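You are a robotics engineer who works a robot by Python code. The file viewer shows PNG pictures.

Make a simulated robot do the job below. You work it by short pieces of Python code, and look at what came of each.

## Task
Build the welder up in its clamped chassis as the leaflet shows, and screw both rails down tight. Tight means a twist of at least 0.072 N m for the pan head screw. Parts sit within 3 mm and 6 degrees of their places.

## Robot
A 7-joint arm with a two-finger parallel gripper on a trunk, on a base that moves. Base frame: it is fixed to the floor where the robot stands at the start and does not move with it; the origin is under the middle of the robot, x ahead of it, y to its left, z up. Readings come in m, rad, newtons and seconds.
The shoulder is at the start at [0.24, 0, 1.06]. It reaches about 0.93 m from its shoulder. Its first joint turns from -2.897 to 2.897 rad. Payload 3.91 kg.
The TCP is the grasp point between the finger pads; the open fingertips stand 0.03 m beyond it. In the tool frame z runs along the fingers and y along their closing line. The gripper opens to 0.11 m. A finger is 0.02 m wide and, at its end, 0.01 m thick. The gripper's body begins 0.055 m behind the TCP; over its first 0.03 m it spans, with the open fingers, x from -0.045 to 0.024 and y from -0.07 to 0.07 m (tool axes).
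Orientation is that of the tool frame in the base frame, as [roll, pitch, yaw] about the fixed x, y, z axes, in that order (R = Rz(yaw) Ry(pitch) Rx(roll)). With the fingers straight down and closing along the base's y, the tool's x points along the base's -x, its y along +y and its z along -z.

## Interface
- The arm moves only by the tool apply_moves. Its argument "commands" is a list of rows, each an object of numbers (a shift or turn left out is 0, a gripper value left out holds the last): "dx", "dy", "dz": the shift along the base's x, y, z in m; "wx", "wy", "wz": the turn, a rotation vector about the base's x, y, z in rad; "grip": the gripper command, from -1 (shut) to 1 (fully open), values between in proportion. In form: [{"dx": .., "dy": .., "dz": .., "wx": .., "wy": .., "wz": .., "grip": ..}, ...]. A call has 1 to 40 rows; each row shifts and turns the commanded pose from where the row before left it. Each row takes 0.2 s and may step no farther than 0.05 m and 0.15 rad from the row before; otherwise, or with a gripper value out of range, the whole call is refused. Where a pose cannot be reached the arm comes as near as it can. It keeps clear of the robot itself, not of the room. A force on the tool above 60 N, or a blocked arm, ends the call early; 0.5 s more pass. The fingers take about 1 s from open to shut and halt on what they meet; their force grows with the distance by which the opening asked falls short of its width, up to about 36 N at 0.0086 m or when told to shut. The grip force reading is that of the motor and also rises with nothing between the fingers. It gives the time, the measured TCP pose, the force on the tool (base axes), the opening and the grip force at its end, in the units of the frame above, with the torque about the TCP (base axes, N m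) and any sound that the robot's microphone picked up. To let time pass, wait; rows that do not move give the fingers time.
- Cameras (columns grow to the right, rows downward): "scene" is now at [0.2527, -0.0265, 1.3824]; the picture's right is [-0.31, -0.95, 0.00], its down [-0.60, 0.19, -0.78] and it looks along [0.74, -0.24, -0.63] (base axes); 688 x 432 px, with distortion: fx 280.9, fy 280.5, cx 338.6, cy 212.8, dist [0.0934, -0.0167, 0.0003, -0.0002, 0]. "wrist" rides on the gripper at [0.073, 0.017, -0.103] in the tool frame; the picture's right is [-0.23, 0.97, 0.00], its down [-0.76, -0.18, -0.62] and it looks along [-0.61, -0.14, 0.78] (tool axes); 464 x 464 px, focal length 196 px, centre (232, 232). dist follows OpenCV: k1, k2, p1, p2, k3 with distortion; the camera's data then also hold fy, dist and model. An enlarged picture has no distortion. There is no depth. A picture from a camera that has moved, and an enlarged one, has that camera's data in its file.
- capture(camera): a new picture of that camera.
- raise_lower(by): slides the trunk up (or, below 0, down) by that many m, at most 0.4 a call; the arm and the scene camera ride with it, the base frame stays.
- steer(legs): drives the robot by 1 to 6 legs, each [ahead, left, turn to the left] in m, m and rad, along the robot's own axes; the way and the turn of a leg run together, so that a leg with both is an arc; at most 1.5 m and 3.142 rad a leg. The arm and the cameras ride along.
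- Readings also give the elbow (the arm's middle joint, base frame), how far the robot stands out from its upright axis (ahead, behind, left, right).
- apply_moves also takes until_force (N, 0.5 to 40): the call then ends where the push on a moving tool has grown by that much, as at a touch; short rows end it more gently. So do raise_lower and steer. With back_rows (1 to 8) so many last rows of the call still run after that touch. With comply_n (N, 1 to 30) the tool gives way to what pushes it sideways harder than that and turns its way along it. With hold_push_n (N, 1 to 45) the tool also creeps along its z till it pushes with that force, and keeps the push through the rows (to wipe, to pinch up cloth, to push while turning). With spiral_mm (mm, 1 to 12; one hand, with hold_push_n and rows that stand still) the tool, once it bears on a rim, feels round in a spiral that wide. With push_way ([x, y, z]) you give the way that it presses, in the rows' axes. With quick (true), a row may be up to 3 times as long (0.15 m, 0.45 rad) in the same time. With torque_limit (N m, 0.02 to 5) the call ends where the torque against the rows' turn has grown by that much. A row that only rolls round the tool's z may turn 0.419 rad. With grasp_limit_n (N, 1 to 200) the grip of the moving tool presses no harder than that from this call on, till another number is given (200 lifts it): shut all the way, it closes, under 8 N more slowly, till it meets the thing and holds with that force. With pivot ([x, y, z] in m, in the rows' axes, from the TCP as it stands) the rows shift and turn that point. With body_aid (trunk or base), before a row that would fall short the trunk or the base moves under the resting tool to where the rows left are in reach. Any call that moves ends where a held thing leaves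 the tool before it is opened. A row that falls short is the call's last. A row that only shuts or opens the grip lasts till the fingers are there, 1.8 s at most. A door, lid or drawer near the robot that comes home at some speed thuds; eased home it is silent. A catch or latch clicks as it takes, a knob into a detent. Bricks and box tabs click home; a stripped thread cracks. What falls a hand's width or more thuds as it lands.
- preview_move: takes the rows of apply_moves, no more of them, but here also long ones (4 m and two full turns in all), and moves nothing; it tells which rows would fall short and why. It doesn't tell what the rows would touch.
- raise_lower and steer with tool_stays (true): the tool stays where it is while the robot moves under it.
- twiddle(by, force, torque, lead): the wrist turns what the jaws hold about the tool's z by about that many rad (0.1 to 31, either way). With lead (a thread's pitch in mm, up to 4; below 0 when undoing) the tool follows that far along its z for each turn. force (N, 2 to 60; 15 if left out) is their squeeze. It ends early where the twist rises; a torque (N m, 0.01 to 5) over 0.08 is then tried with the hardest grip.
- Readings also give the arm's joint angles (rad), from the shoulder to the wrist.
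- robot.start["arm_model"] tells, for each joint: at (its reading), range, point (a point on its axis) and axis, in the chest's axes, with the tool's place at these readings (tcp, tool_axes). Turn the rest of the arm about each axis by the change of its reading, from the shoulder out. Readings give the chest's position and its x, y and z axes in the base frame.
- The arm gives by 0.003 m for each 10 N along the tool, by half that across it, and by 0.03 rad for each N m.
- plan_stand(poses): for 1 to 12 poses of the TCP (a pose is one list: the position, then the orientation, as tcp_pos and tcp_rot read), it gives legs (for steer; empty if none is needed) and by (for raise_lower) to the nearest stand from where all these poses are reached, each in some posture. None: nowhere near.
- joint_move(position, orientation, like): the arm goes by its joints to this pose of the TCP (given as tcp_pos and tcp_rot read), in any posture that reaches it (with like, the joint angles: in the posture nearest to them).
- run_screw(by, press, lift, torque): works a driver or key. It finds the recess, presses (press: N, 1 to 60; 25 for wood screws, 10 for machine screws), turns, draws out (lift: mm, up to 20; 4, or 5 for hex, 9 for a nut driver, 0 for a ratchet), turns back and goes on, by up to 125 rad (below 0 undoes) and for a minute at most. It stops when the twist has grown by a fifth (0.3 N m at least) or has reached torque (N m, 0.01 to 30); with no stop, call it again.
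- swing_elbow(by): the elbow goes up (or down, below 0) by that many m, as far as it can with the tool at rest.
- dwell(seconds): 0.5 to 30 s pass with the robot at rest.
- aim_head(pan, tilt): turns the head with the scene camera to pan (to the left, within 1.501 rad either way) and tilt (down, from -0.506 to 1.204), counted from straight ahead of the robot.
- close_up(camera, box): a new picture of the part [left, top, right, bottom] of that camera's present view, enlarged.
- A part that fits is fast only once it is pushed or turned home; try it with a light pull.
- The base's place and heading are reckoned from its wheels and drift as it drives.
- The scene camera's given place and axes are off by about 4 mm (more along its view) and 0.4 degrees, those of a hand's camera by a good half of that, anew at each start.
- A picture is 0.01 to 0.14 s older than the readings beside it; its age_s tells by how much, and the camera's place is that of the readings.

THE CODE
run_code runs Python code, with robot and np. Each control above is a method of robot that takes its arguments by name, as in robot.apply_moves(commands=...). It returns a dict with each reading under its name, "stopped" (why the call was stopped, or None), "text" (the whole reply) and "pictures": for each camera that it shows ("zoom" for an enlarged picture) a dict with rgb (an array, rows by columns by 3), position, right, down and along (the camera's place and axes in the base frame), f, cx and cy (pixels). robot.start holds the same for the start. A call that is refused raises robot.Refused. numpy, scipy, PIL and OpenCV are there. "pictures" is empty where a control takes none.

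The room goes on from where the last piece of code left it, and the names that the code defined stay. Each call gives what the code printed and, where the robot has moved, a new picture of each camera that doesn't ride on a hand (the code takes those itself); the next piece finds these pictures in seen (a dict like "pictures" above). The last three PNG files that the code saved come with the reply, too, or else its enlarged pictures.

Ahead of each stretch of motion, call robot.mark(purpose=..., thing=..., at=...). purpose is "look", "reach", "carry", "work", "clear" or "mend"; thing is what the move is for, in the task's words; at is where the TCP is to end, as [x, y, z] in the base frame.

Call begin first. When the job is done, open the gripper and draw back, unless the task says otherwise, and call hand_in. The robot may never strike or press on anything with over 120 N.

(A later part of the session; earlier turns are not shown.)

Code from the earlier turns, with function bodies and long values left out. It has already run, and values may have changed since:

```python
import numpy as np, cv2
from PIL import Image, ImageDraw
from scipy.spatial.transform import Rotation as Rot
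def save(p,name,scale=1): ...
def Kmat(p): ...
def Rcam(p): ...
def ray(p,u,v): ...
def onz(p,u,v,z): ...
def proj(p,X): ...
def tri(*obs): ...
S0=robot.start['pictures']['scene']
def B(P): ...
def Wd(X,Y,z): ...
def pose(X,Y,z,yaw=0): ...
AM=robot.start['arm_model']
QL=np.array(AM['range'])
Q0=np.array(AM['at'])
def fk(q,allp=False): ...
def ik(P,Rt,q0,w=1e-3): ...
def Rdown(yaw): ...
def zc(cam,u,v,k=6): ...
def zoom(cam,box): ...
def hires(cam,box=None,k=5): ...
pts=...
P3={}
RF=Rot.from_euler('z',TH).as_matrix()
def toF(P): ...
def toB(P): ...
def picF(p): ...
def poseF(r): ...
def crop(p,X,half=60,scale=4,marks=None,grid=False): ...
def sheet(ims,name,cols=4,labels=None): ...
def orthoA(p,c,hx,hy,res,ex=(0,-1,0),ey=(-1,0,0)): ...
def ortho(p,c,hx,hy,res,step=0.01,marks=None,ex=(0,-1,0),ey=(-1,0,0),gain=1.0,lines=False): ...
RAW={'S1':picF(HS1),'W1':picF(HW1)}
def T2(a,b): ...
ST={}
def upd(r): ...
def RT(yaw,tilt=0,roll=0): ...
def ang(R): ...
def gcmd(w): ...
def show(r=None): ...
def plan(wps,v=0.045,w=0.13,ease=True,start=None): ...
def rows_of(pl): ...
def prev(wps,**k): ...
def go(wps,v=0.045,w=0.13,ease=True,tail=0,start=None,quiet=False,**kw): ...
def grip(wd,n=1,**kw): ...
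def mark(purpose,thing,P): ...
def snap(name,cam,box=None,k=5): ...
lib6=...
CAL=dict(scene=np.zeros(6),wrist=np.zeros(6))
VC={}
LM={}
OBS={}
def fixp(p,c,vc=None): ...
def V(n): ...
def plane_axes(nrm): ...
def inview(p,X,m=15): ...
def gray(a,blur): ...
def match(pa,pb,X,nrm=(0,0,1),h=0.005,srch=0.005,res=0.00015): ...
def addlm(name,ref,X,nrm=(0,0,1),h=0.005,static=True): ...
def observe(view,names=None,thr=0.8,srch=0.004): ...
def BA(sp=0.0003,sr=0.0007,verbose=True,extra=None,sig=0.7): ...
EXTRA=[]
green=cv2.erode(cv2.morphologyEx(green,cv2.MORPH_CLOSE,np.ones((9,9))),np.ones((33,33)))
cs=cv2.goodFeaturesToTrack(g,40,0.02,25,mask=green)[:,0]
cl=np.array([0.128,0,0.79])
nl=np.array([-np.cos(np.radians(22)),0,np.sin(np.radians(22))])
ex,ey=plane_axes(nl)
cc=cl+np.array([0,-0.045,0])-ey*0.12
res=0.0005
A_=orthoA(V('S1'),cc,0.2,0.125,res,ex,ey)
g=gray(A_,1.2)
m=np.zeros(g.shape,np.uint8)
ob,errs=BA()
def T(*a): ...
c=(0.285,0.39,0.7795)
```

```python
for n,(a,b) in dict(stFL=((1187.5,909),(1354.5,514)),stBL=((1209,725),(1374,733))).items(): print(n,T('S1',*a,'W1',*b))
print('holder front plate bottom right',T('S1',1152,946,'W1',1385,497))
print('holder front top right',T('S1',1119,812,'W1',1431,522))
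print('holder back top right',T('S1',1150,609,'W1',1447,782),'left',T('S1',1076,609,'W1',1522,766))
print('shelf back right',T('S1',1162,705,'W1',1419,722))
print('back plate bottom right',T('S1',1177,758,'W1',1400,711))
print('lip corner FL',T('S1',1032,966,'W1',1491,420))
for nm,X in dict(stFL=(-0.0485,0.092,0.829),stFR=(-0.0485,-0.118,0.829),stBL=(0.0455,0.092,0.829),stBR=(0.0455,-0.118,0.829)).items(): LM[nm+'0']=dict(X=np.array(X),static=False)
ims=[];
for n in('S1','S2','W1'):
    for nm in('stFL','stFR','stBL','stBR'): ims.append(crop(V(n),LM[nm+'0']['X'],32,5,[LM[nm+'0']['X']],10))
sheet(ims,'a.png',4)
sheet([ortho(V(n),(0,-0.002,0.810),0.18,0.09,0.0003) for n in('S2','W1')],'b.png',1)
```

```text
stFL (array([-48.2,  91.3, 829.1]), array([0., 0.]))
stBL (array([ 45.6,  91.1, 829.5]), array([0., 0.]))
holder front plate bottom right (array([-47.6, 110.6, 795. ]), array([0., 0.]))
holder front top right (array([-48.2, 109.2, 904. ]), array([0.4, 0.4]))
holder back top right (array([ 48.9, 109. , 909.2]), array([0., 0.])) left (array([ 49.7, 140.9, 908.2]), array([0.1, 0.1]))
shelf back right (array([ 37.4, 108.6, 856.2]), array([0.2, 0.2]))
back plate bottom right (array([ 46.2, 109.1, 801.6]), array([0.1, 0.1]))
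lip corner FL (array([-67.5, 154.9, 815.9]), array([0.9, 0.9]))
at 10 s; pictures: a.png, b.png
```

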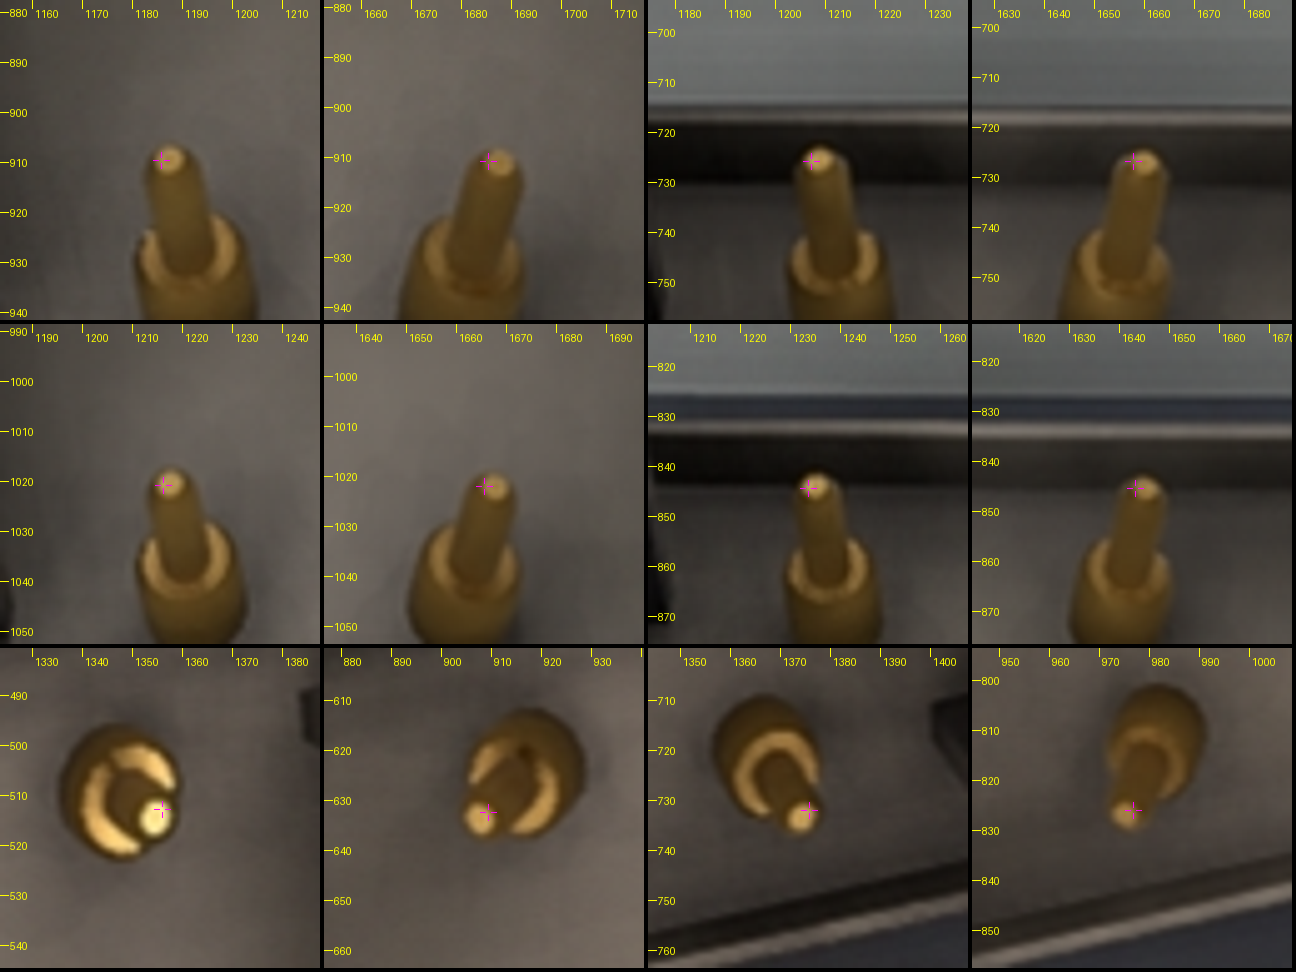

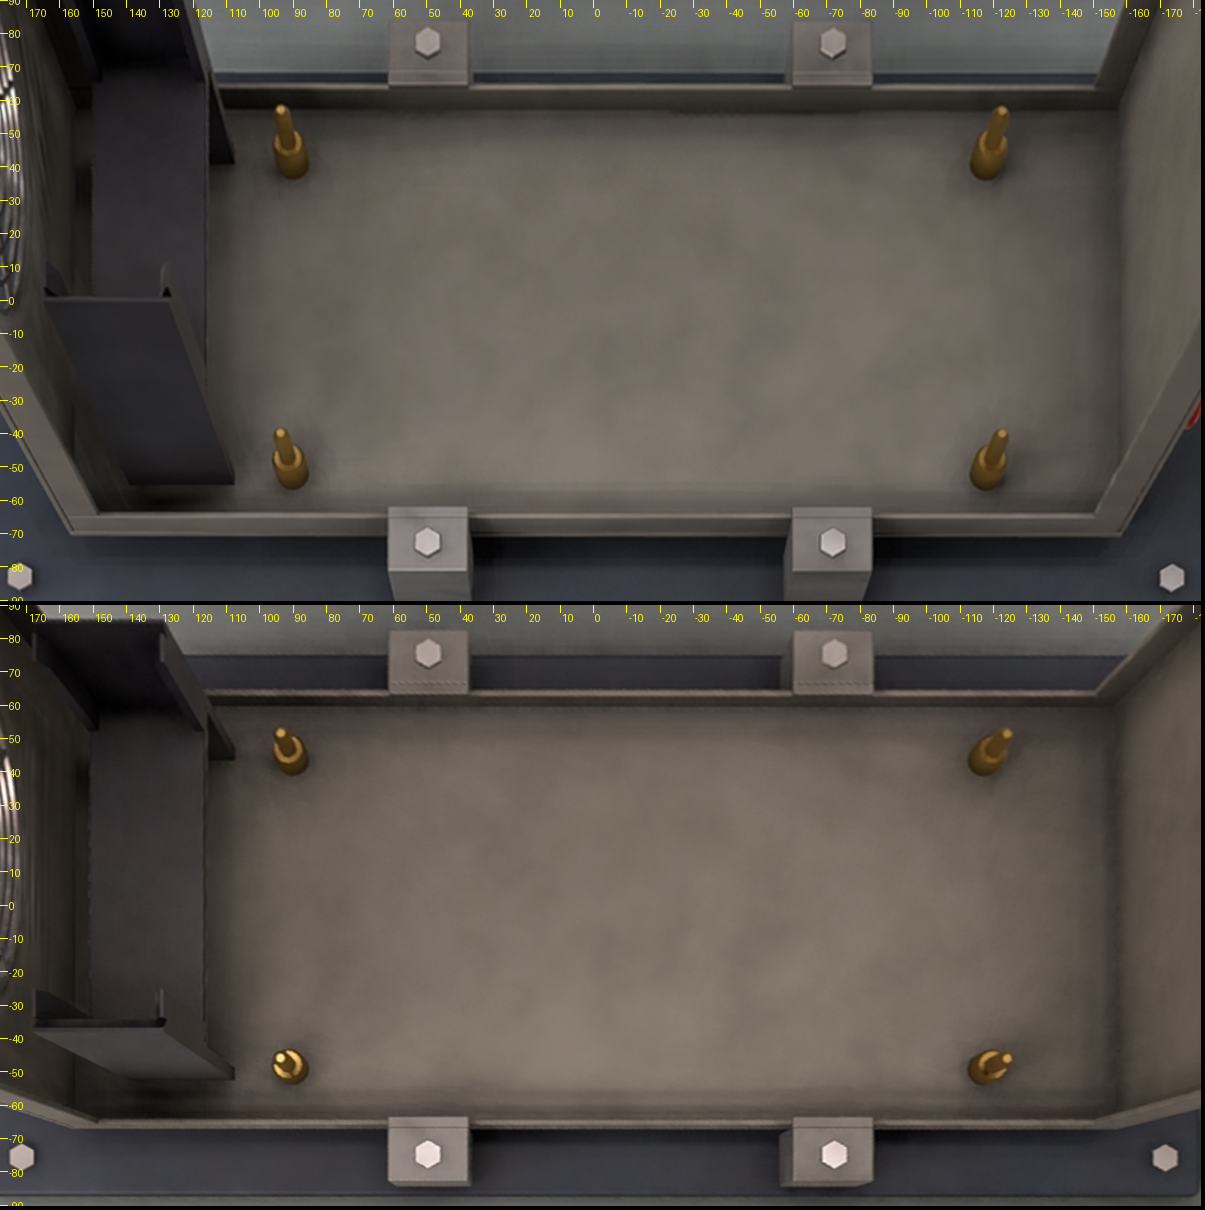

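```python
for nm,uv in dict(stFL=(1187.5,909.2),stFR=(1687.5,911),stBL=(1209,725.3),stBR=(1660,726)).items():
    LM.pop(nm+'0'); addlm(nm,'S1',onz(V('S1'),*uv,0.8293),h=0.0022)
for v_ in('S2','W1'): observe(v_,['stFL','stFR','stBL','stBR'],thr=0.5,srch=0.001)
BA(verbose=False)
for n in('stFL','stFR','stBL','stBR'): print(n,LM[n]['X']*1e3)
S3=snap('S3','scene',[100,70,400,432],5); S3=V('S3')
def chest():
    r=ST['r']; return toF(r['chest position']),RF.T@np.array(r['chest axes']).T
def armpts(q):
    c,Rc=chest();P,R,pp=fk(q,True); return c+Rc@P,Rc@R,c+pp@Rc.T
print(ST['r']['chest axes'],chest())
P,R,pp=armpts(ST['r']['joint angles']); print(P,ST['P'],pp)
im=Image.fromarray(S3['rgb']);d=ImageDraw.Draw(im)
def circ(X,r_,col):
    o=S3['position'];n=(X-o)/np.linalg.norm(X-o);a=np.cross(n,[0,0,1]);a/=np.linalg.norm(a);b=np.cross(n,a)
    d.line([tuple(proj(S3,X+r_*(a*np.cos(t)+b*np.sin(t)))) for t in np.linspace(0,2*np.pi,40)],fill=col)
for X,r_ in((pp[3],.06),(pp[5],.055),((pp[3]+pp[5])/2,.04),((pp[3]+pp[1])/2,.045),(pp[6],.045)): circ(X,r_,(255,0,255))
TP,TR=ST['P'],ST['R']
def box(x0,x1,y0,y1,z0,z1,col):
    C=np.array([[x,y,z] for x in(x0,x1) for y in(y0,y1) for z in(z0,z1)]);uv=proj(S3,TP+C@TR.T)
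    for i in range(8):
        for b in(1,2,4):
            if not i&b: d.line([tuple(uv[i]),tuple(uv[i|b])],fill=col)
box(-.045,.024,-.07,.07,-.085,-.055,(0,255,255)); circ(TP+TR@np.array([.073,.017,-.103]),.003,(255,255,0))
im.crop((0,0,1100,1000)).save('a.png'); im.crop((80,100,580,700)).resize((1250,1500),Image.BICUBIC).save('b.png')
```

```text
stFL [-47.7897  91.4687 828.029 ]
stFR [ -48.2118 -119.0305  828.3045]
stBL [ 46.6906  91.354  827.765 ]
stBR [  47.0086 -119.4442  827.5195]
[[0.9567, -0.2909, 0.0], [0.2909, 0.9567, 0.0], [0.0, 0.0, 1.0]] (array([-0.4535,  0.0023,  1.1601]), array([[ 0.9999, -0.0033,  0.    ],
       [ 0.0033,  0.9999,  0.    ],
       [ 0.    ,  0.    ,  1.    ]]))
[0.2257 0.3854 0.9887] [0.2257 0.3851 0.9882] [[-0.3535  0.0027  1.2601]
 [-0.3535  0.0027  1.1601]
 [-0.249   0.0259  1.1738]
 [-0.0116  0.1139  1.199 ]
 [ 0.0837  0.1876  1.2028]
 [ 0.2267  0.386   1.1937]
 [ 0.2264  0.3858  1.1237]]
at 10 s; pictures: a.png, b.png
```

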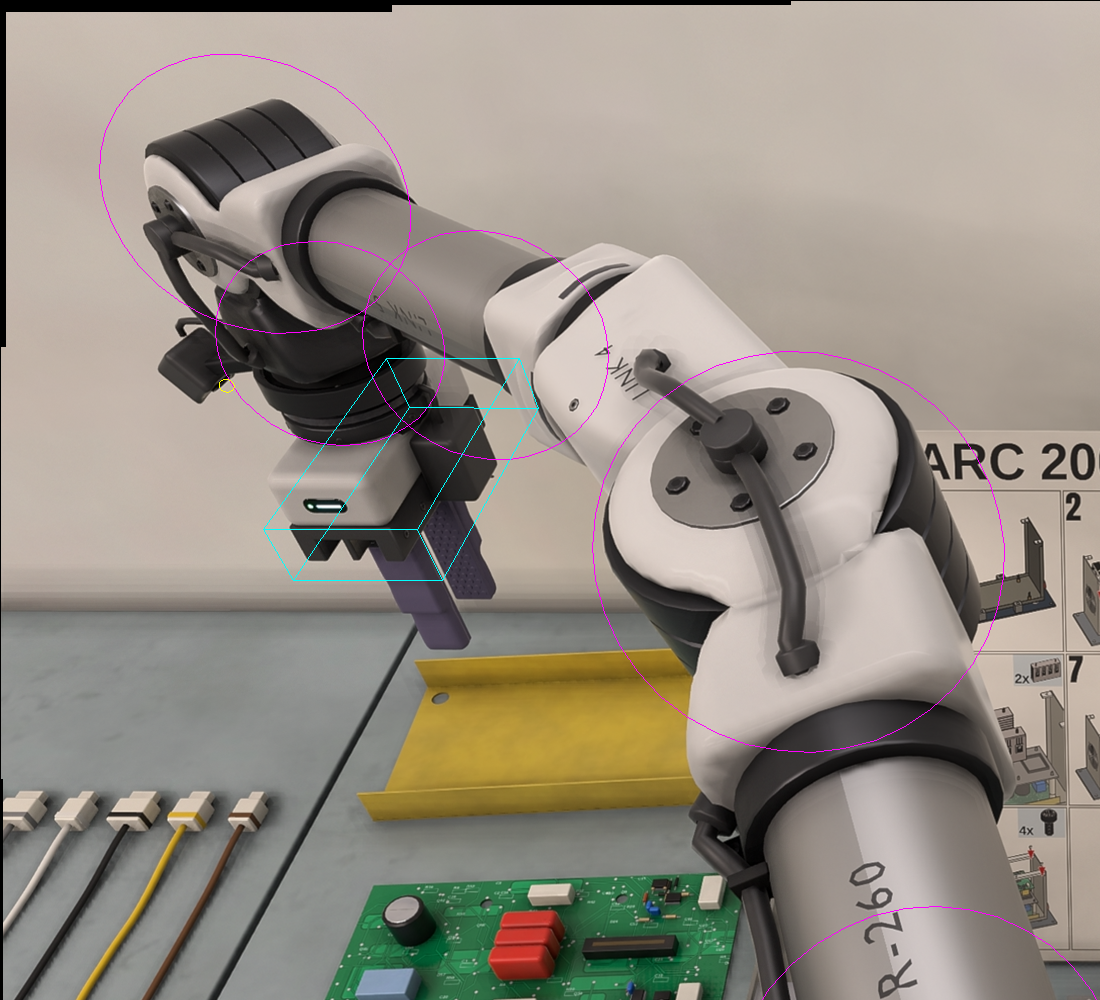

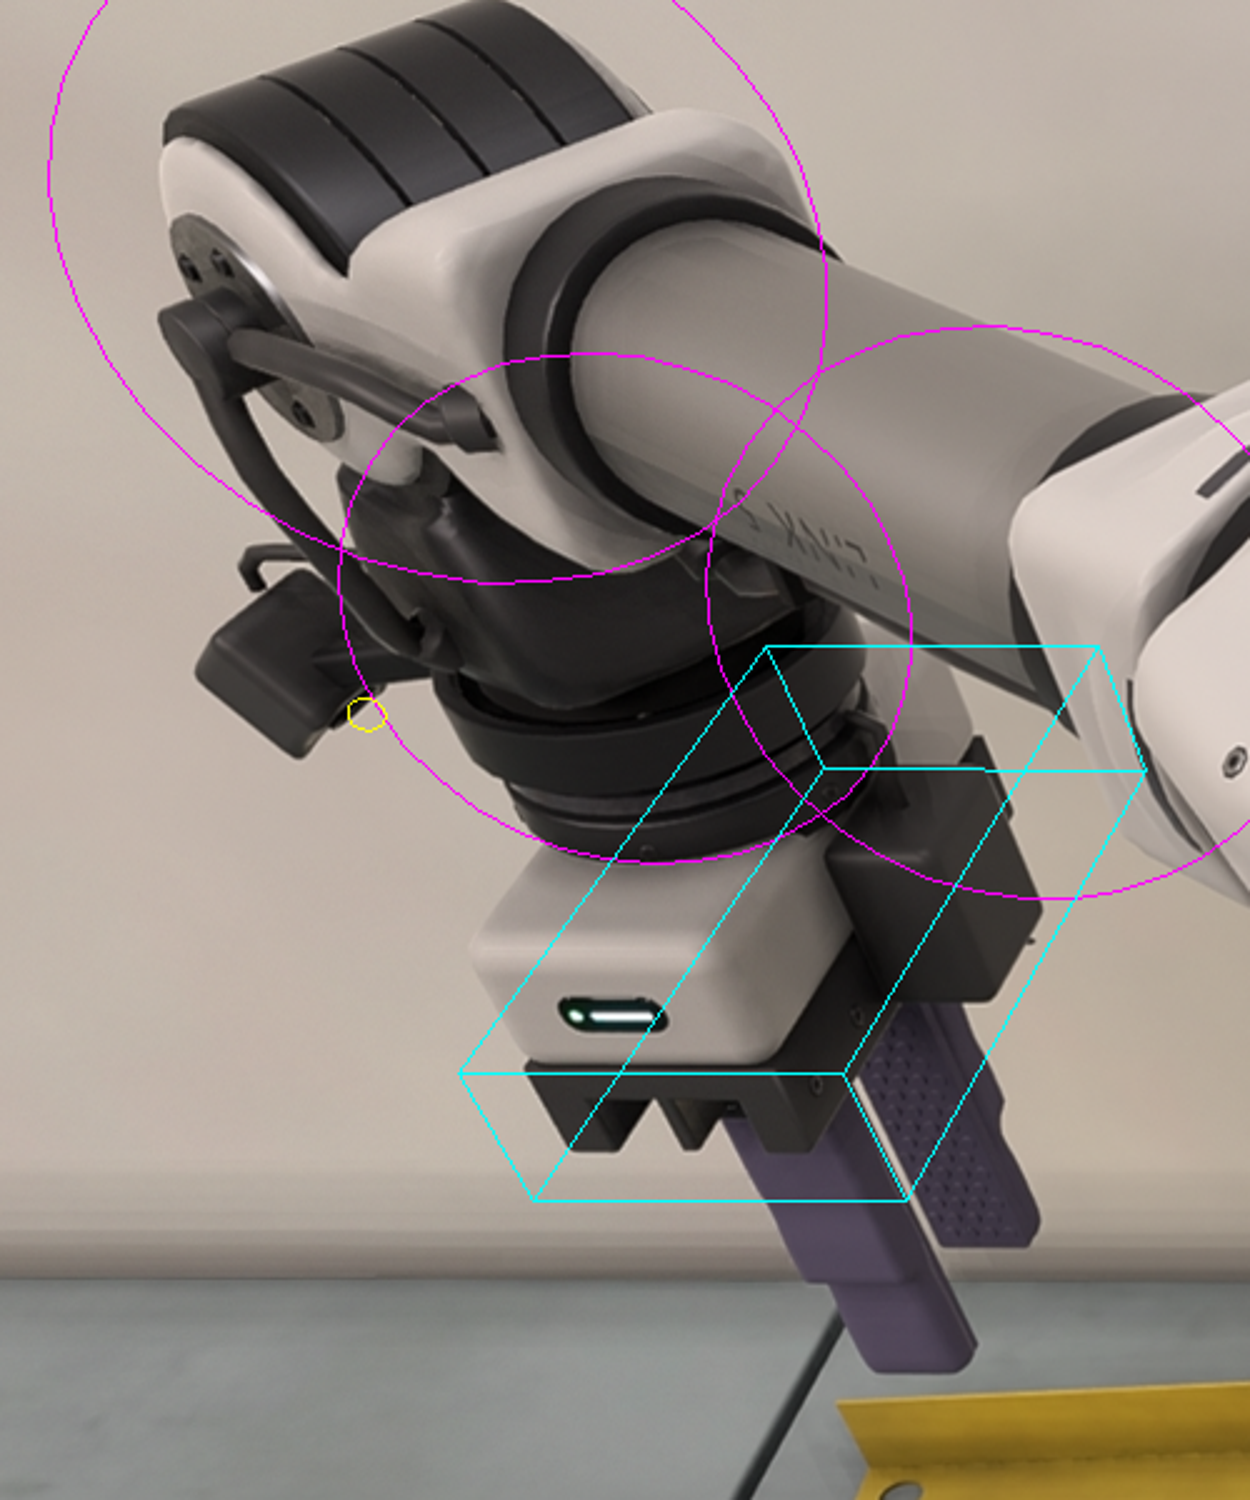

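```python
for v_,dd in dict(S1=[(1187.5,909.2),(1687.7,911),(1209,725.3),(1660,726)],S2=[(1217.5,1020.6),(1668,1022),(1235,843.7),(1645,845.3)],W1=[(1354.5,514.5),(907.7,633.4),(1374,733.7),(975.7,827)]).items():
    for n,uv in zip(('stFL','stFR','stBL','stBR'),dd): OBS[(v_,n)]=np.array(uv); LM[n]['static']=False
BA(verbose=False)
for n in('stFL','stFR','stBL','stBR'): print(n,LM[n]['X']*1e3)
lib7=r'''
def obox(lo,hi): lo,hi=np.array(lo,float),np.array(hi,float); return ((lo+hi)/2,np.eye(3),(hi-lo)/2)
OB=dict(wallL=obox((-.067,.155,.79),(.066,.158,1.028)),wallR=obox((-.067,-.161,.79),(.066,-.158,1.028)),
 tabFL=obox((-.065,.133,1.019),(-.046,.158,1.026)),tabBL=obox((.044,.133,1.019),(.064,.158,1.026)),tabFR=obox((-.065,-.161,1.019),(-.046,-.136,1.026)),tabBR=obox((.044,-.161,1.019),(.064,-.136,1.026)),
 flFL=obox((-.067,.147,.79),(-.065,.158,1.01)),flBL=obox((.064,.147,.79),(.066,.158,1.01)),flFR=obox((-.067,-.161,.79),(-.065,-.149,1.01)),flBR=obox((.064,-.161,.79),(.066,-.149,1.01)),
 holder=obox((-.051,.108,.8),(.05,.142,.91)),bench=obox((-.22,-.56,.74),(.44,1.5,.7785)),
 wallBack=obox((.44,-1,0),(.5,2,2)),wallRight=obox((-1,-.9,0),(.5,-.80,2)))
_R=Rot.from_euler('y',23,degrees=True).as_matrix()
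OB['leaflet']=(np.array([.128,-.045,.78])+_R@np.array([0,0,.14]),_R,np.array([.003,.21,.14]))
def hand_spheres(wd):
    S=[]
    for s in(-1,1):
        for z in np.arange(.026,-.056,-.008):
            for x in(-.006,.006):
                S.append((x,s*(wd/2+.004),z,.0045,'finger')); S.append((x,s*(wd/2+(.006 if z>0 else .011)),z,.0045,'finger'))
    for x in(-.017,.017):
        for y in np.linspace(-.055,.055,9):
            for z in(-.063,-.078,-.093): S.append((x,y*(1 if wd<.09 else 1.13),z,.009,'body'))
    for y in(-.014,0,.014):
        for z in(-.066,-.088): S.append((-.037,y,z,.01,'box'))
    for z in(-.115,-.135,-.16): S.append((0,0,z,.038,'flange'))
    S+=[(.0815,.019,-.114,.023,'camera'),(.05,.012,-.125,.015,'camera')]
    return np.array([s[:4] for s in S]),[s[4] for s in S]
def clear_of(P,R,q=None,wd=.03,skip=()):
    H,nm=hand_spheres(wd);C=P+H[:,:3]@R.T;rad=list(H[:,3]);nm=list(nm);C=list(C)
    C.append(P-.205*R[:,2]);rad.append(.052);nm.append('wrist')
    if q is not None:
        _,_,pp=armpts(q)
        for t in np.linspace(0,1,8):
            C.append(pp[4]+(pp[5]-pp[4])*t);rad.append(.042 if (t<.2 or t>.75) else .032);nm.append('forearm')
            C.append(pp[3]+(pp[4]-pp[3])*t);rad.append(.06-.015*t);nm.append('elbow')
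            C.append(pp[1]+(pp[3]-pp[1])*t);rad.append(.05);nm.append('upper')
    C=np.array(C);rad=np.array(rad);nm=np.array(nm);out={}
    for k,(c,Rb,h) in OB.items():
        if k in skip: continue
        d=np.abs((C-c)@Rb)-h; d=np.linalg.norm(np.maximum(d,0),axis=1)+np.minimum(d.max(1),0)-rad
        for g in set(nm): out[(str(g),k)]=d[nm==g].min()
    return out
def jac(q):
    P,R,pp=fk(q,True);J=np.zeros((6,7));Rr=np.eye(3)
    for i in range(7):
        a=np.array(AM['axis'][i]);a=a/np.linalg.norm(a);aw=Rr@a;J[:3,i]=np.cross(aw,P-pp[i]);J[3:,i]=aw
        Rr=Rr@Rot.from_rotvec(a*(q[i]-Q0[i])).as_matrix()
    return P,R,J
def ikstep(P,R,q):
    c,Rc=chest();Pc=Rc.T@(P-c);Rt=Rc.T@R;q=np.array(q,float)
    for it in range(25):
        p,r_,J=jac(q);e=np.r_[Pc-p,Rot.from_matrix(Rt@r_.T).as_rotvec()]
        if np.linalg.norm(e)<1e-5: break
        dq=J.T@np.linalg.solve(J@J.T+1e-4*np.eye(6),e); lim=((q+dq<QL[:,0])|(q+dq>QL[:,1]))
        if lim.any(): J=J*(~lim); dq=J.T@np.linalg.solve(J@J.T+1e-4*np.eye(6),e)
        q=np.clip(q+dq*min(1,.2/abs(dq).max()),QL[:,0],QL[:,1])
    return q,np.linalg.norm(e)
def sim(wps,wd=None,q=None,start=None,lim=.03,skip=(),**k):
    pl=plan(wps,v=.02,w=.08,ease=False,start=start);q=np.array(q if q is not None else ST['r']['joint angles']);wd=wd or ST['r']['grip_width'];best={};em=0
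    for i,(P,R,g) in enumerate(pl):
        R=R.as_matrix();q,e=ikstep(P,R,q);em=max(em,e);wd=g if g is not None else wd
        for k_,d in clear_of(P,R,q,wd,skip).items():
            if d<best.get(k_,(9,))[0]: best[k_]=(d,i)
    print('sim: ikerr %.4f'%em,'q',np.round(q,2),'elb',np.round(armpts(q)[2][3],3),'|',', '.join('%s-%s %.0f@%d%%'%(*k_,d*1e3,100*i/(len(pl)-1)) for k_,(d,i) in sorted(best.items(),key=lambda a:a[1][0]) if d<lim))
    return q
'''
open('lib7.py','w').write(lib7); exec(lib7)
print('right wall',onz(V('S2'),1090*2,210*2,0.779),onz(V('S2'),1255*2,520*2,0.779),'front edge',onz(V('S2'),400*2,711*2,0.779),onz(V('S2'),57*2,710*2,0.779))
for tilt in(10,15):
    Rg=RT(-86,tilt); tip=np.array([0.2405,0.393,0.7925]); Pg=tip-0.03*Rg[:,2]
    q=sim([(Pg+[0,0,0.05],Rg),(Pg,Rg)],lim=.06)
    Rp=RT(-90,tilt); Pp=np.array([-0.0607,-0.014,0.814])-0.03*Rp[:,2]
    q=sim([(Pg+[0,0,0.1],Rg),((0.12,0.33,1.12),Rp),(Pp+[0,0,0.29],Rp),(Pp,Rp)],q=q,start=(Pg,Rg),wd=0.002,lim=.06)
```

```text
stFL [-47.9326  91.4441 828.2205]
stFR [ -48.1901 -119.1814  828.3107]
stBL [ 46.3768  91.2806 828.2186]
stBR [  46.0361 -119.0124  828.595 ]
right wall [ 0.4259 -0.5523  0.779 ] [-0.0338 -0.5473  0.779 ] front edge [-0.201  0.257  0.779] [-0.2011  0.5452  0.779 ]
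sim: ikerr 0.0000 q [-0.2   1.43 -1.76  0.65 -1.37  1.22 -0.82] elb [-0.013  0.109  1.103] | elbow-wallL 8@100%, elbow-tabBL 10@100%, finger-bench 12@100%, forearm-wallL 15@100%, forearm-tabBL 18@100%, elbow-flBL 26@100%, elbow-tabFL 27@100%, forearm-flBL 32@100%, upper-tabFL 37@100%, upper-wallL 38@100%, upper-tabBL 48@100%, elbow-flFL 53@100%
sim: ikerr 0.0000 q [ 1.43  1.43 -1.91  2.42 -1.83  1.3  -0.55] elb [-0.271 -0.344  1.1  ] | elbow-wallL 8@0%, elbow-tabBL 10@0%, finger-bench 12@0%, forearm-tabFR 15@100%, forearm-wallL 15@0%, forearm-tabBL 18@0%, forearm-wallR 25@100%, elbow-flBL 26@0%, elbow-tabFL 27@0%, forearm-flFR 31@100%, wrist-tabFR 31@100%, forearm-flBL 32@0%, upper-tabFL 37@0%, upper-wallL 38@0%, upper-tabBL 48@0%, wrist-flFR 49@100%, flange-tabFR 51@98%, wrist-wallR 53@100%, elbow-flFL 53@0%, box-tabFR 55@90%
sim: ikerr 0.0000 q [-0.13  1.42 -1.73  0.73 -1.36  1.16 -0.82] elb [-0.007  0.084  1.099] | elbow-tabBL 6@100%, elbow-wallL 6@100%, forearm-wallL 11@100%, finger-bench 12@100%, forearm-tabBL 14@100%, elbow-flBL 22@100%, forearm-flBL 27@100%, elbow-tabFL 36@100%, upper-tabFL 46@100%, upper-wallL 50@100%, upper-tabBL 51@100%
sim: ikerr 0.0000 q [ 1.51  1.38 -1.9   2.4  -1.79  1.29 -0.66] elb [-0.298 -0.345  1.079] | forearm-tabFR -1@100%, elbow-tabBL 6@0%, elbow-wallL 6@0%, wrist-tabFR 11@100%, forearm-wallL 11@0%, finger-bench 12@0%, forearm-tabBL 14@0%, forearm-wallR 15@100%, forearm-flFR 17@100%, elbow-flBL 22@0%, forearm-flBL 27@0%, wrist-flFR 29@100%, wrist-wallR 32@100%, flange-tabFR 35@98%, elbow-tabFL 36@0%, box-tabFR 46@90%, upper-tabFL 46@0%, flange-flFR 48@100%, upper-wallL 50@0%, upper-tabBL 51@0%, flange-wallR 57@98%, box-flFR 59@92%
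at 10 s; pictures: none, as the robot has not moved
```

```python
lib8=r'''
def swing(q,by):
    q=np.array(q,float);P,R,pp=armpts(q);z0=pp[3][2]
    for it in range(300):
        _,_,J=jac(q);n=np.linalg.svd(J)[2][-1];dz=armpts(q+n*1e-3)[2][3][2]-armpts(q)[2][3][2]
        if abs(dz)<3e-6: break
        q2,e=ikstep(P,R,q+n*np.sign(dz*by)*0.01)
        if e>1e-4 or (q2<=QL[:,0]+1e-3).any() or (q2>=QL[:,1]-1e-3).any(): break
        q=q2
        if abs(armpts(q)[2][3][2]-z0)>=abs(by): break
    return q
'''
open('lib8.py','w').write(lib8); exec(lib8)
OB['bench']=obox((-.202,-.55,.74),(.43,1.5,.7785)); OB['wallBack']=obox((.43,-1,0),(.5,2,2))
print(onz(V('S0'),0,0,0) if 'S0' in RAW else toF(onz(S0,555,352,0)),toF(onz(S0,608,430,0)))
tilt=10
for by in(0.04,0.06,0.075):
    q=swing(ST['r']['joint angles'],by); print(by,np.round(q,2),armpts(q)[2][3])
    Rg=RT(-86,tilt); tip=np.array([0.2405,0.393,0.7925]); Pg=tip-0.03*Rg[:,2]
    q=sim([(Pg+[0,0,0.05],Rg),(Pg,Rg)],lim=.05,q=q)
    Rp=RT(-90,tilt); Pp=np.array([-0.0607,-0.014,0.814])-0.03*Rp[:,2]
    q=sim([(Pg+[0,0,0.1],Rg),((0.12,0.33,1.12),Rp),(Pp+[0,0,0.29],Rp),(Pp,Rp)],q=q,start=(Pg,Rg),wd=0.002,lim=.05)
```

```text
[-0.0034 -0.7946  0.    ] [-0.2891 -0.8076  0.    ]
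0.04 [-0.28  1.85 -2.21  0.75 -0.9   1.39 -0.7 ] [-0.0241  0.1294  1.2394]
sim: ikerr 0.0000 q [-0.26  1.56 -2.19  0.65 -0.92  1.09 -0.88] elb [-0.013  0.124  1.136] | finger-bench 12@100%, elbow-wallL 42@100%, elbow-tabBL 44@100%, forearm-wallL 48@100%
sim: ikerr 0.0000 q [ 1.32  1.71 -2.03  2.42 -1.74  1.01 -0.48] elb [-0.231 -0.336  1.196] | finger-bench 12@0%, forearm-tabFR 21@100%, wrist-tabFR 31@100%, forearm-wallR 35@100%, forearm-flFR 40@100%, elbow-wallL 42@0%, elbow-tabBL 44@0%, forearm-wallL 48@0%, wrist-flFR 49@100%
0.06 [-0.37  1.93 -2.52  0.75 -0.6   1.31 -0.78] [-0.0372  0.1474  1.2592]
sim: ikerr 0.0000 q [-0.32  1.63 -2.47  0.65 -0.59  1.03 -0.96] elb [-0.019  0.139  1.154] | finger-bench 12@100%
sim: ikerr 0.0000 q [ 1.32  1.72 -2.03  2.42 -1.74  1.01 -0.48] elb [-0.231 -0.336  1.196] | finger-bench 12@0%, forearm-tabFR 21@100%, wrist-tabFR 31@100%, forearm-wallR 35@100%, forearm-flFR 40@100%, wrist-flFR 49@100%
0.075 [-0.38  1.94 -2.56  0.75 -0.56  1.31 -0.79] [-0.039   0.15    1.2612]
sim: ikerr 0.0000 q [-0.33  1.64 -2.51  0.65 -0.55  1.02 -0.97] elb [-0.02   0.142  1.156] | finger-bench 12@100%
sim: ikerr 0.0000 q [ 1.32  1.71 -2.03  2.42 -1.74  1.01 -0.48] elb [-0.231 -0.336  1.196] | finger-bench 12@0%, forearm-tabFR 21@100%, wrist-tabFR 31@100%, forearm-wallR 35@100%, forearm-flFR 40@100%, wrist-flFR 49@100%
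at 10 s; pictures: none, as the robot has not moved
```

```python
Rg=RT(-86,10); tip=np.array([0.2398,0.403,0.791]); Pg=tip-0.03*Rg[:,2]
mark('reach','yellow liner',Pg)
upd(robot.swing_elbow(by=0.05)); show()
sim([(Pg+[0,0,0.05],Rg),(Pg,Rg)],lim=.05)
go([(Pg+[0,0,0.06],Rg,0.02),(Pg,Rg)],v=0.035)
print(Pg*1e3)
W3=snap('W3','wrist',[0,0,464,300],5); save(W3,'a.png',0.6)
S4=snap('S4','scene',[140,150,280,250],6); save(S4,'b.png',1.5)
```

```text
t=10.7 P [225.369  385.3005 989.8   ] ypr [-90.19  -0.23   0.21] F [-0.3 -0.1 -0.5] T [-0.02  0.01  0.  ] w 29.7 ff 0.1 elb [-0.026  0.132  1.249] q [-0.3   1.87 -2.29  0.75 -0.83  1.36 -0.71] 
sim: ikerr 0.0000 q [-0.31  1.56 -2.25  0.59 -0.83  1.09 -0.91] elb [-0.019  0.139  1.135] | finger-bench 11@100%, elbow-wallL 43@100%, elbow-tabBL 45@100%
t=12.6 P [243.3897 398.4821 818.6   ] ypr [-85.95  10.37  -0.21] F [ 0.4  0.8 -0.6] T [ 0.02  0.04 -0.01] w 19.9 ff 0.0 elb [-0.021  0.137  1.12 ] q [-0.3   1.52 -2.12  0.55 -0.97  1.12 -0.91] 
   > joints allow a turn about the tool's z of: [4.014, -2.094]
[240.1634 397.8032 820.5442]
at 13 s; pictures: scene, a.png, b.png
```

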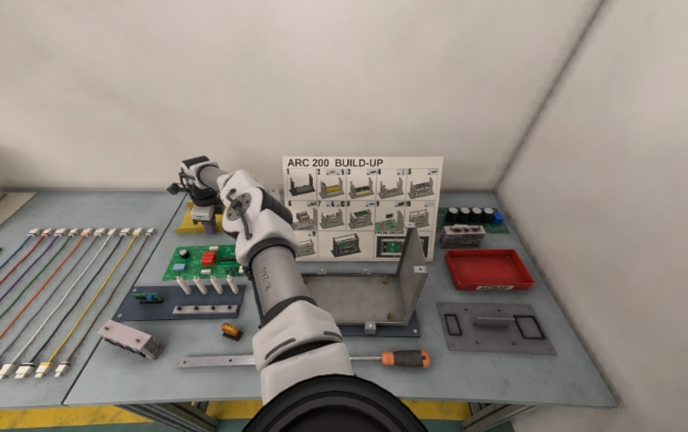

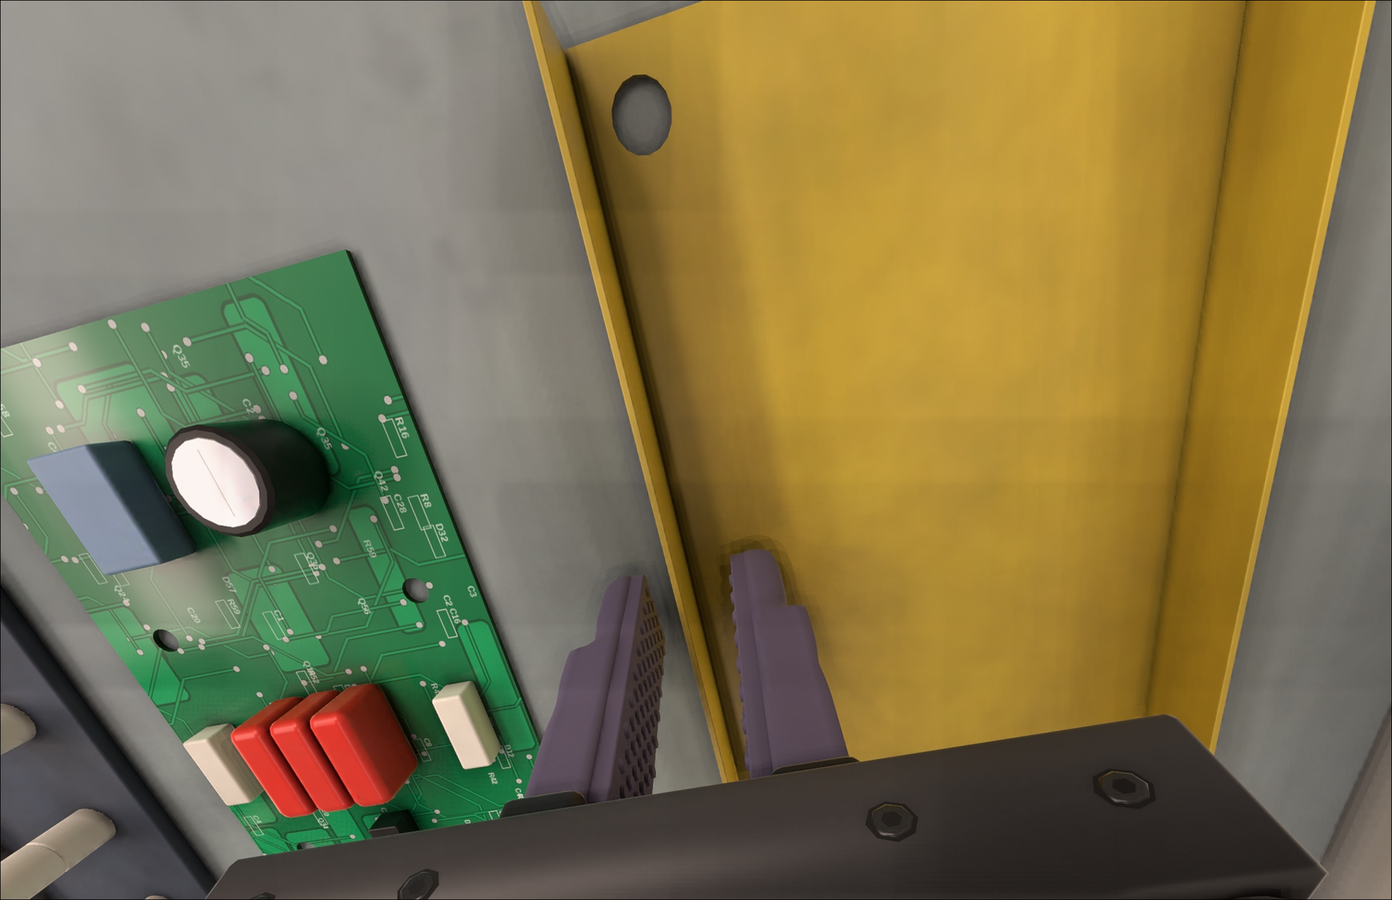

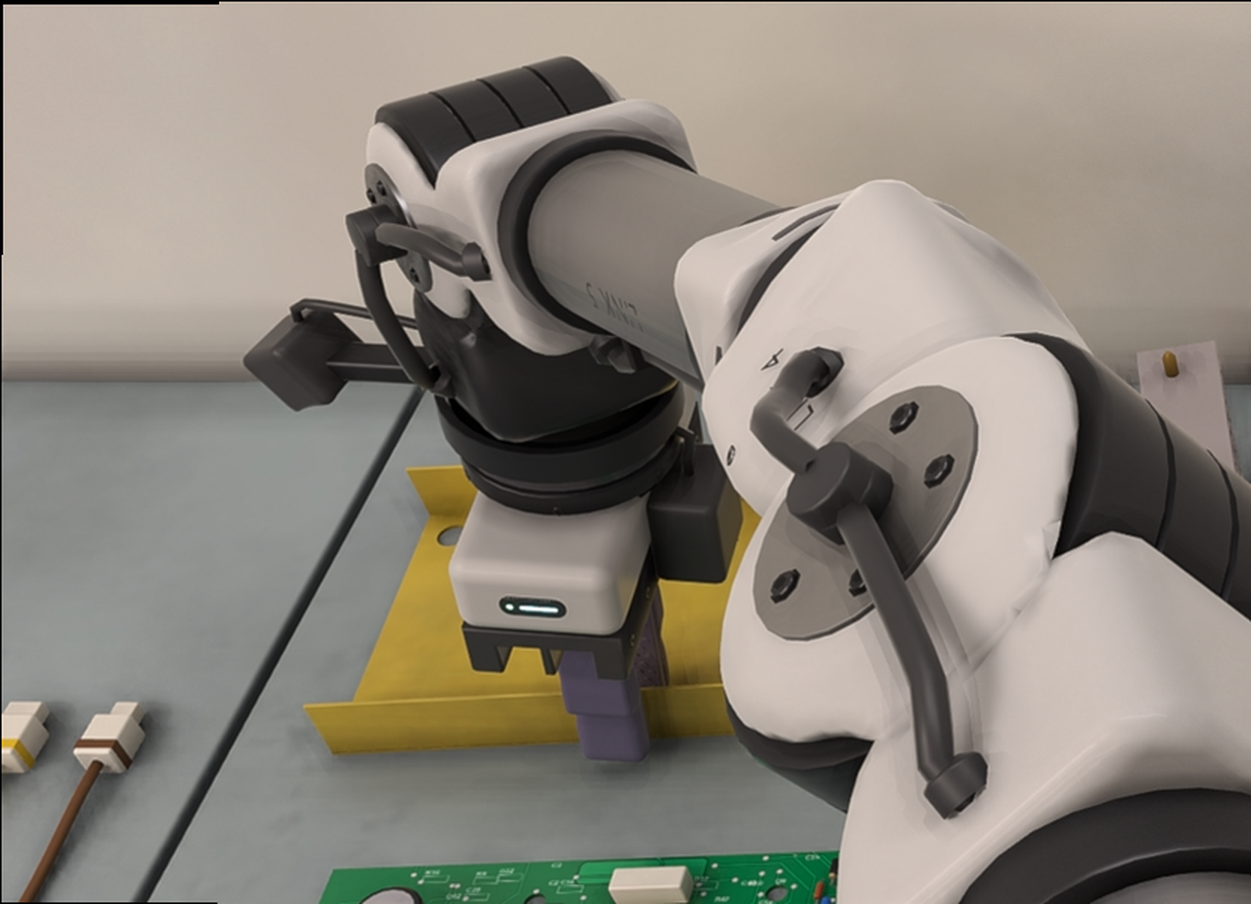

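```python
for v_ in('W3','S3'): print(observe(v_,srch=0.004))
ob,errs=BA()
CT=np.array([0.0735,0.0172,-0.1032])
for n in('W1','W2','W3'):
    p=RAW[n];TP,TR=p['tcp'];print((p['position']-TP)@TR*1e3,Rot.from_matrix(TR.T@Rcam(p)).as_rotvec())
print(ST['r']['text'])
c=(0.25,0.44,0.803)
TP,TR=ST['P'],ST['R']; fm=[TP+TR@np.array([x,y,0.03]) for x in(-.01,.01) for y in(-.01,.01)]
sheet([ortho(V(n),c,0.08,0.04,0.0002,marks=[TP+TR[:,2]*0.016]) for n in('W2','W3')],'a.png',1)
crop(V('W3'),TP+TR[:,2]*0.03,150,3,fm,50).save('b.png')
```

```text
23
72
scene [ 0.89 -2.31 -1.8  -6.29  0.26 -1.74] +- [1.7  1.36 1.53 1.47 1.92 2.06]
wrist [ 0.97  0.05  4.19  2.27 -4.59 -4.74] +- [1.1  1.   1.49 1.32 1.77 2.11]
S1 93 med 0.04 >3px: 0 [-0.07 -0.08  0.11  0.02  0.08 -0.02]
S2 95 med 0.05 >3px: 0 [ 0.01  0.01  0.02  0.04 -0.01 -0.01]
S3 72 med 0.04 >3px: 0 [ 0.07  0.06 -0.12 -0.08 -0.01  0.04]
W1 96 med 0.05 >3px: 0 [-0.01 -0.   -0.06 -0.13  0.11 -0.6 ]
W2 38 med 0.10 >3px: 0 [-0.27 -0.07  0.14  0.07  0.18  0.76]
W3 23 med 0.05 >3px: 0 [ 0.28  0.07 -0.1  -0.06 -0.1  -0.16]
[  73.3795   17.126  -103.2633] [-0.477  -0.6005  1.7259]
[  73.6908   17.2727 -102.976 ] [-0.4786 -0.6042  1.7229]
[  73.6247   15.1953 -103.179 ] [-0.4791 -0.6025  1.723 ]
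time: 12.6
tcp_pos: [1.1786, -0.1325, 0.8186]
tcp_rot: [3.138, -0.181, 1.343]
contact_force: [0.6, 0.7, -0.6]
wrist_torque: [0.03, 0.03, -0.01]
grip_width: 0.0199
finger_force: 0.0
joint angles: [-0.297, 1.515, -2.122, 0.553, -0.969, 1.124, -0.906]
elbow: [0.849, -0.305, 1.1203]
joints allow a turn about the tool's z of: [4.014, -2.094]
trunk travel left (down, up): [-0.675, 0.007]
robot x, y, heading: [0.263, -0.2645, -0.291]
stands out: [0.896, 0.34, 0.473, 0.34]
chest position: [0.3968, -0.3059, 1.1609]
chest axes: [[0.9568, -0.2909, 0.0], [0.2909, 0.9568, 0.0], [-0.0001, 0.0, 1.0]]
head pan, tilt: [0.0, 0.801]
at 13 s; pictures: a.png, b.png
```

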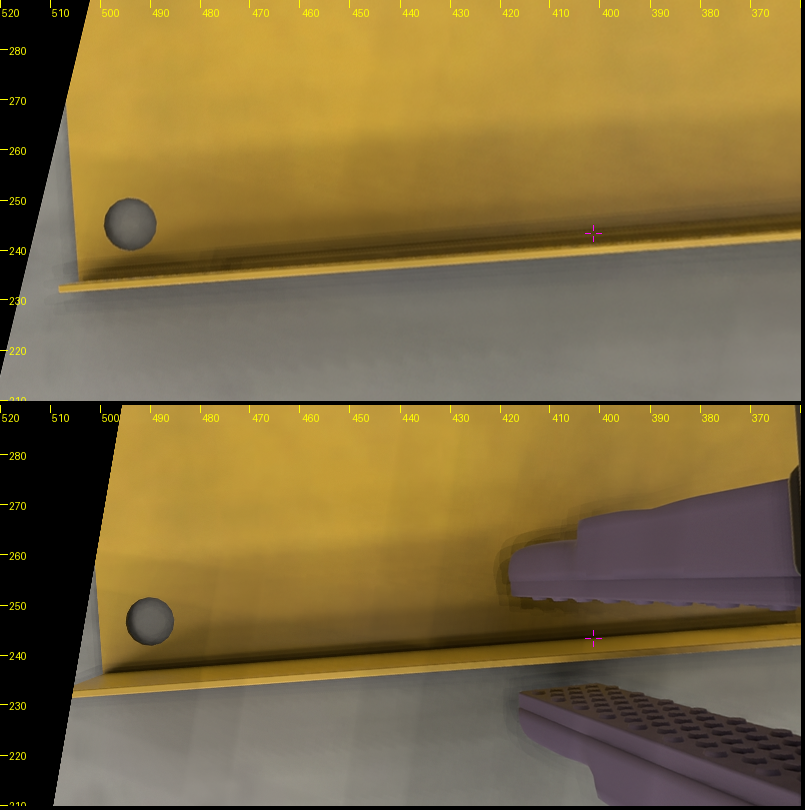

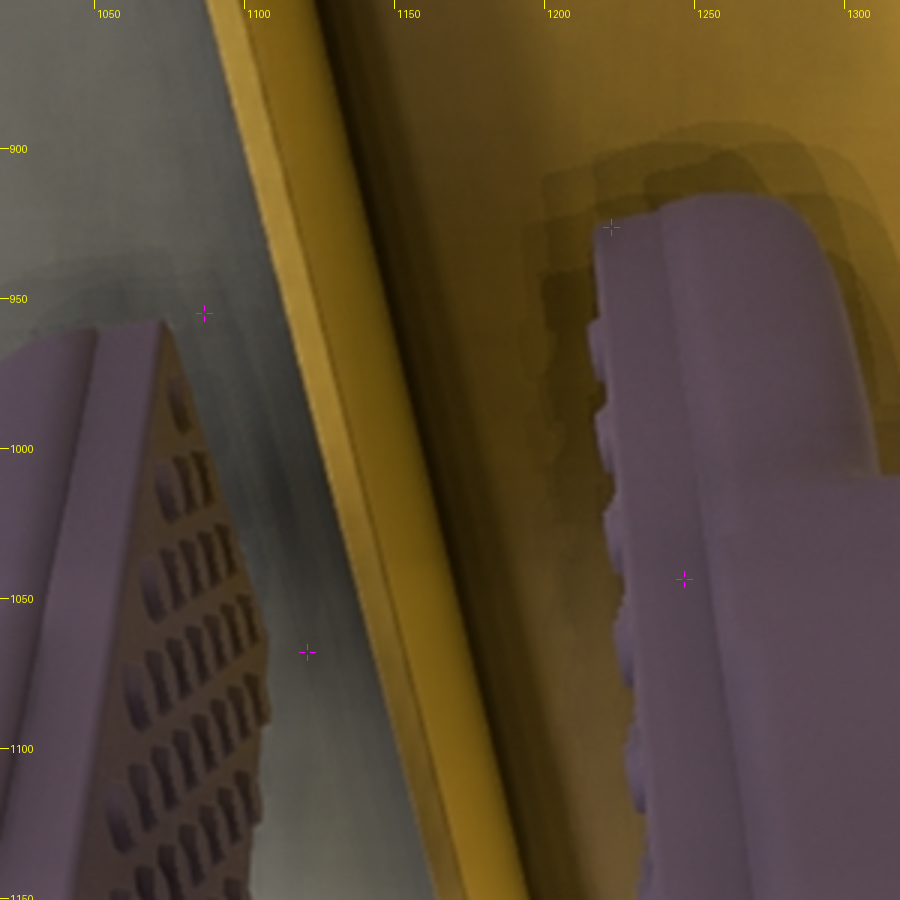

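```python
r=robot.capture(camera='wrist'); print(r.keys()); print(r['text'])
ims=[]
for n in('W1','W2','W3'):
    p=V(n);TP,TR=p['tcp'];g=p['w']/2
    for s in(-1,1):
        ims.append(crop(p,TP+TR@np.array([0,s*g,0.03]),85,3.6,None,20))
sheet(ims,'a.png',3)
print(np.median([LM[n]['X'][2] for n in LM if n[:2]=='cb']))
```

```text
dict_keys(['stopped', 'text', 'taken', 'pictures'])
taken
Traceback (most recent call last):
  File "code27", line 5, in <module>
    p=V(n);TP,TR=p['tcp'];g=p['w']/2
                            ~^^^^^
KeyError: 'w'
at 13 s; pictures: none, as the robot has not moved
```

```python
RAW['W1']['w']=0.1097
ims=[]
for n in('W1','W2','W3'):
    p=V(n);TP,TR=p['tcp'];g=p['w']/2
    for s in(-1,1):
        ims.append(crop(p,TP+TR@np.array([0,s*g,0.03]),85,3.0,None,20))
sheet(ims,'a.png',3)
print(np.median([LM[n]['X'][2] for n in LM if n[:2]=='cb']))
print({k:v for k,v in r['pictures']['wrist'].items() if k!='rgb'}, toB(RAW['W3']['position']))
```

```text
0.7808090682646323
{'position': array([ 1.2052, -0.0834,  0.9334]), 'right': array([ 0.8983, -0.4377, -0.0369]), 'down': array([-0.3695, -0.7983,  0.4756]), 'along': array([-0.2376, -0.4136, -0.8789]), 'f': 196.1, 'cx': 232.0, 'cy': 232.0, 'age_s': 0.022} [ 1.2052 -0.0834  0.9334]
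at 13 s; pictures: a.png
```

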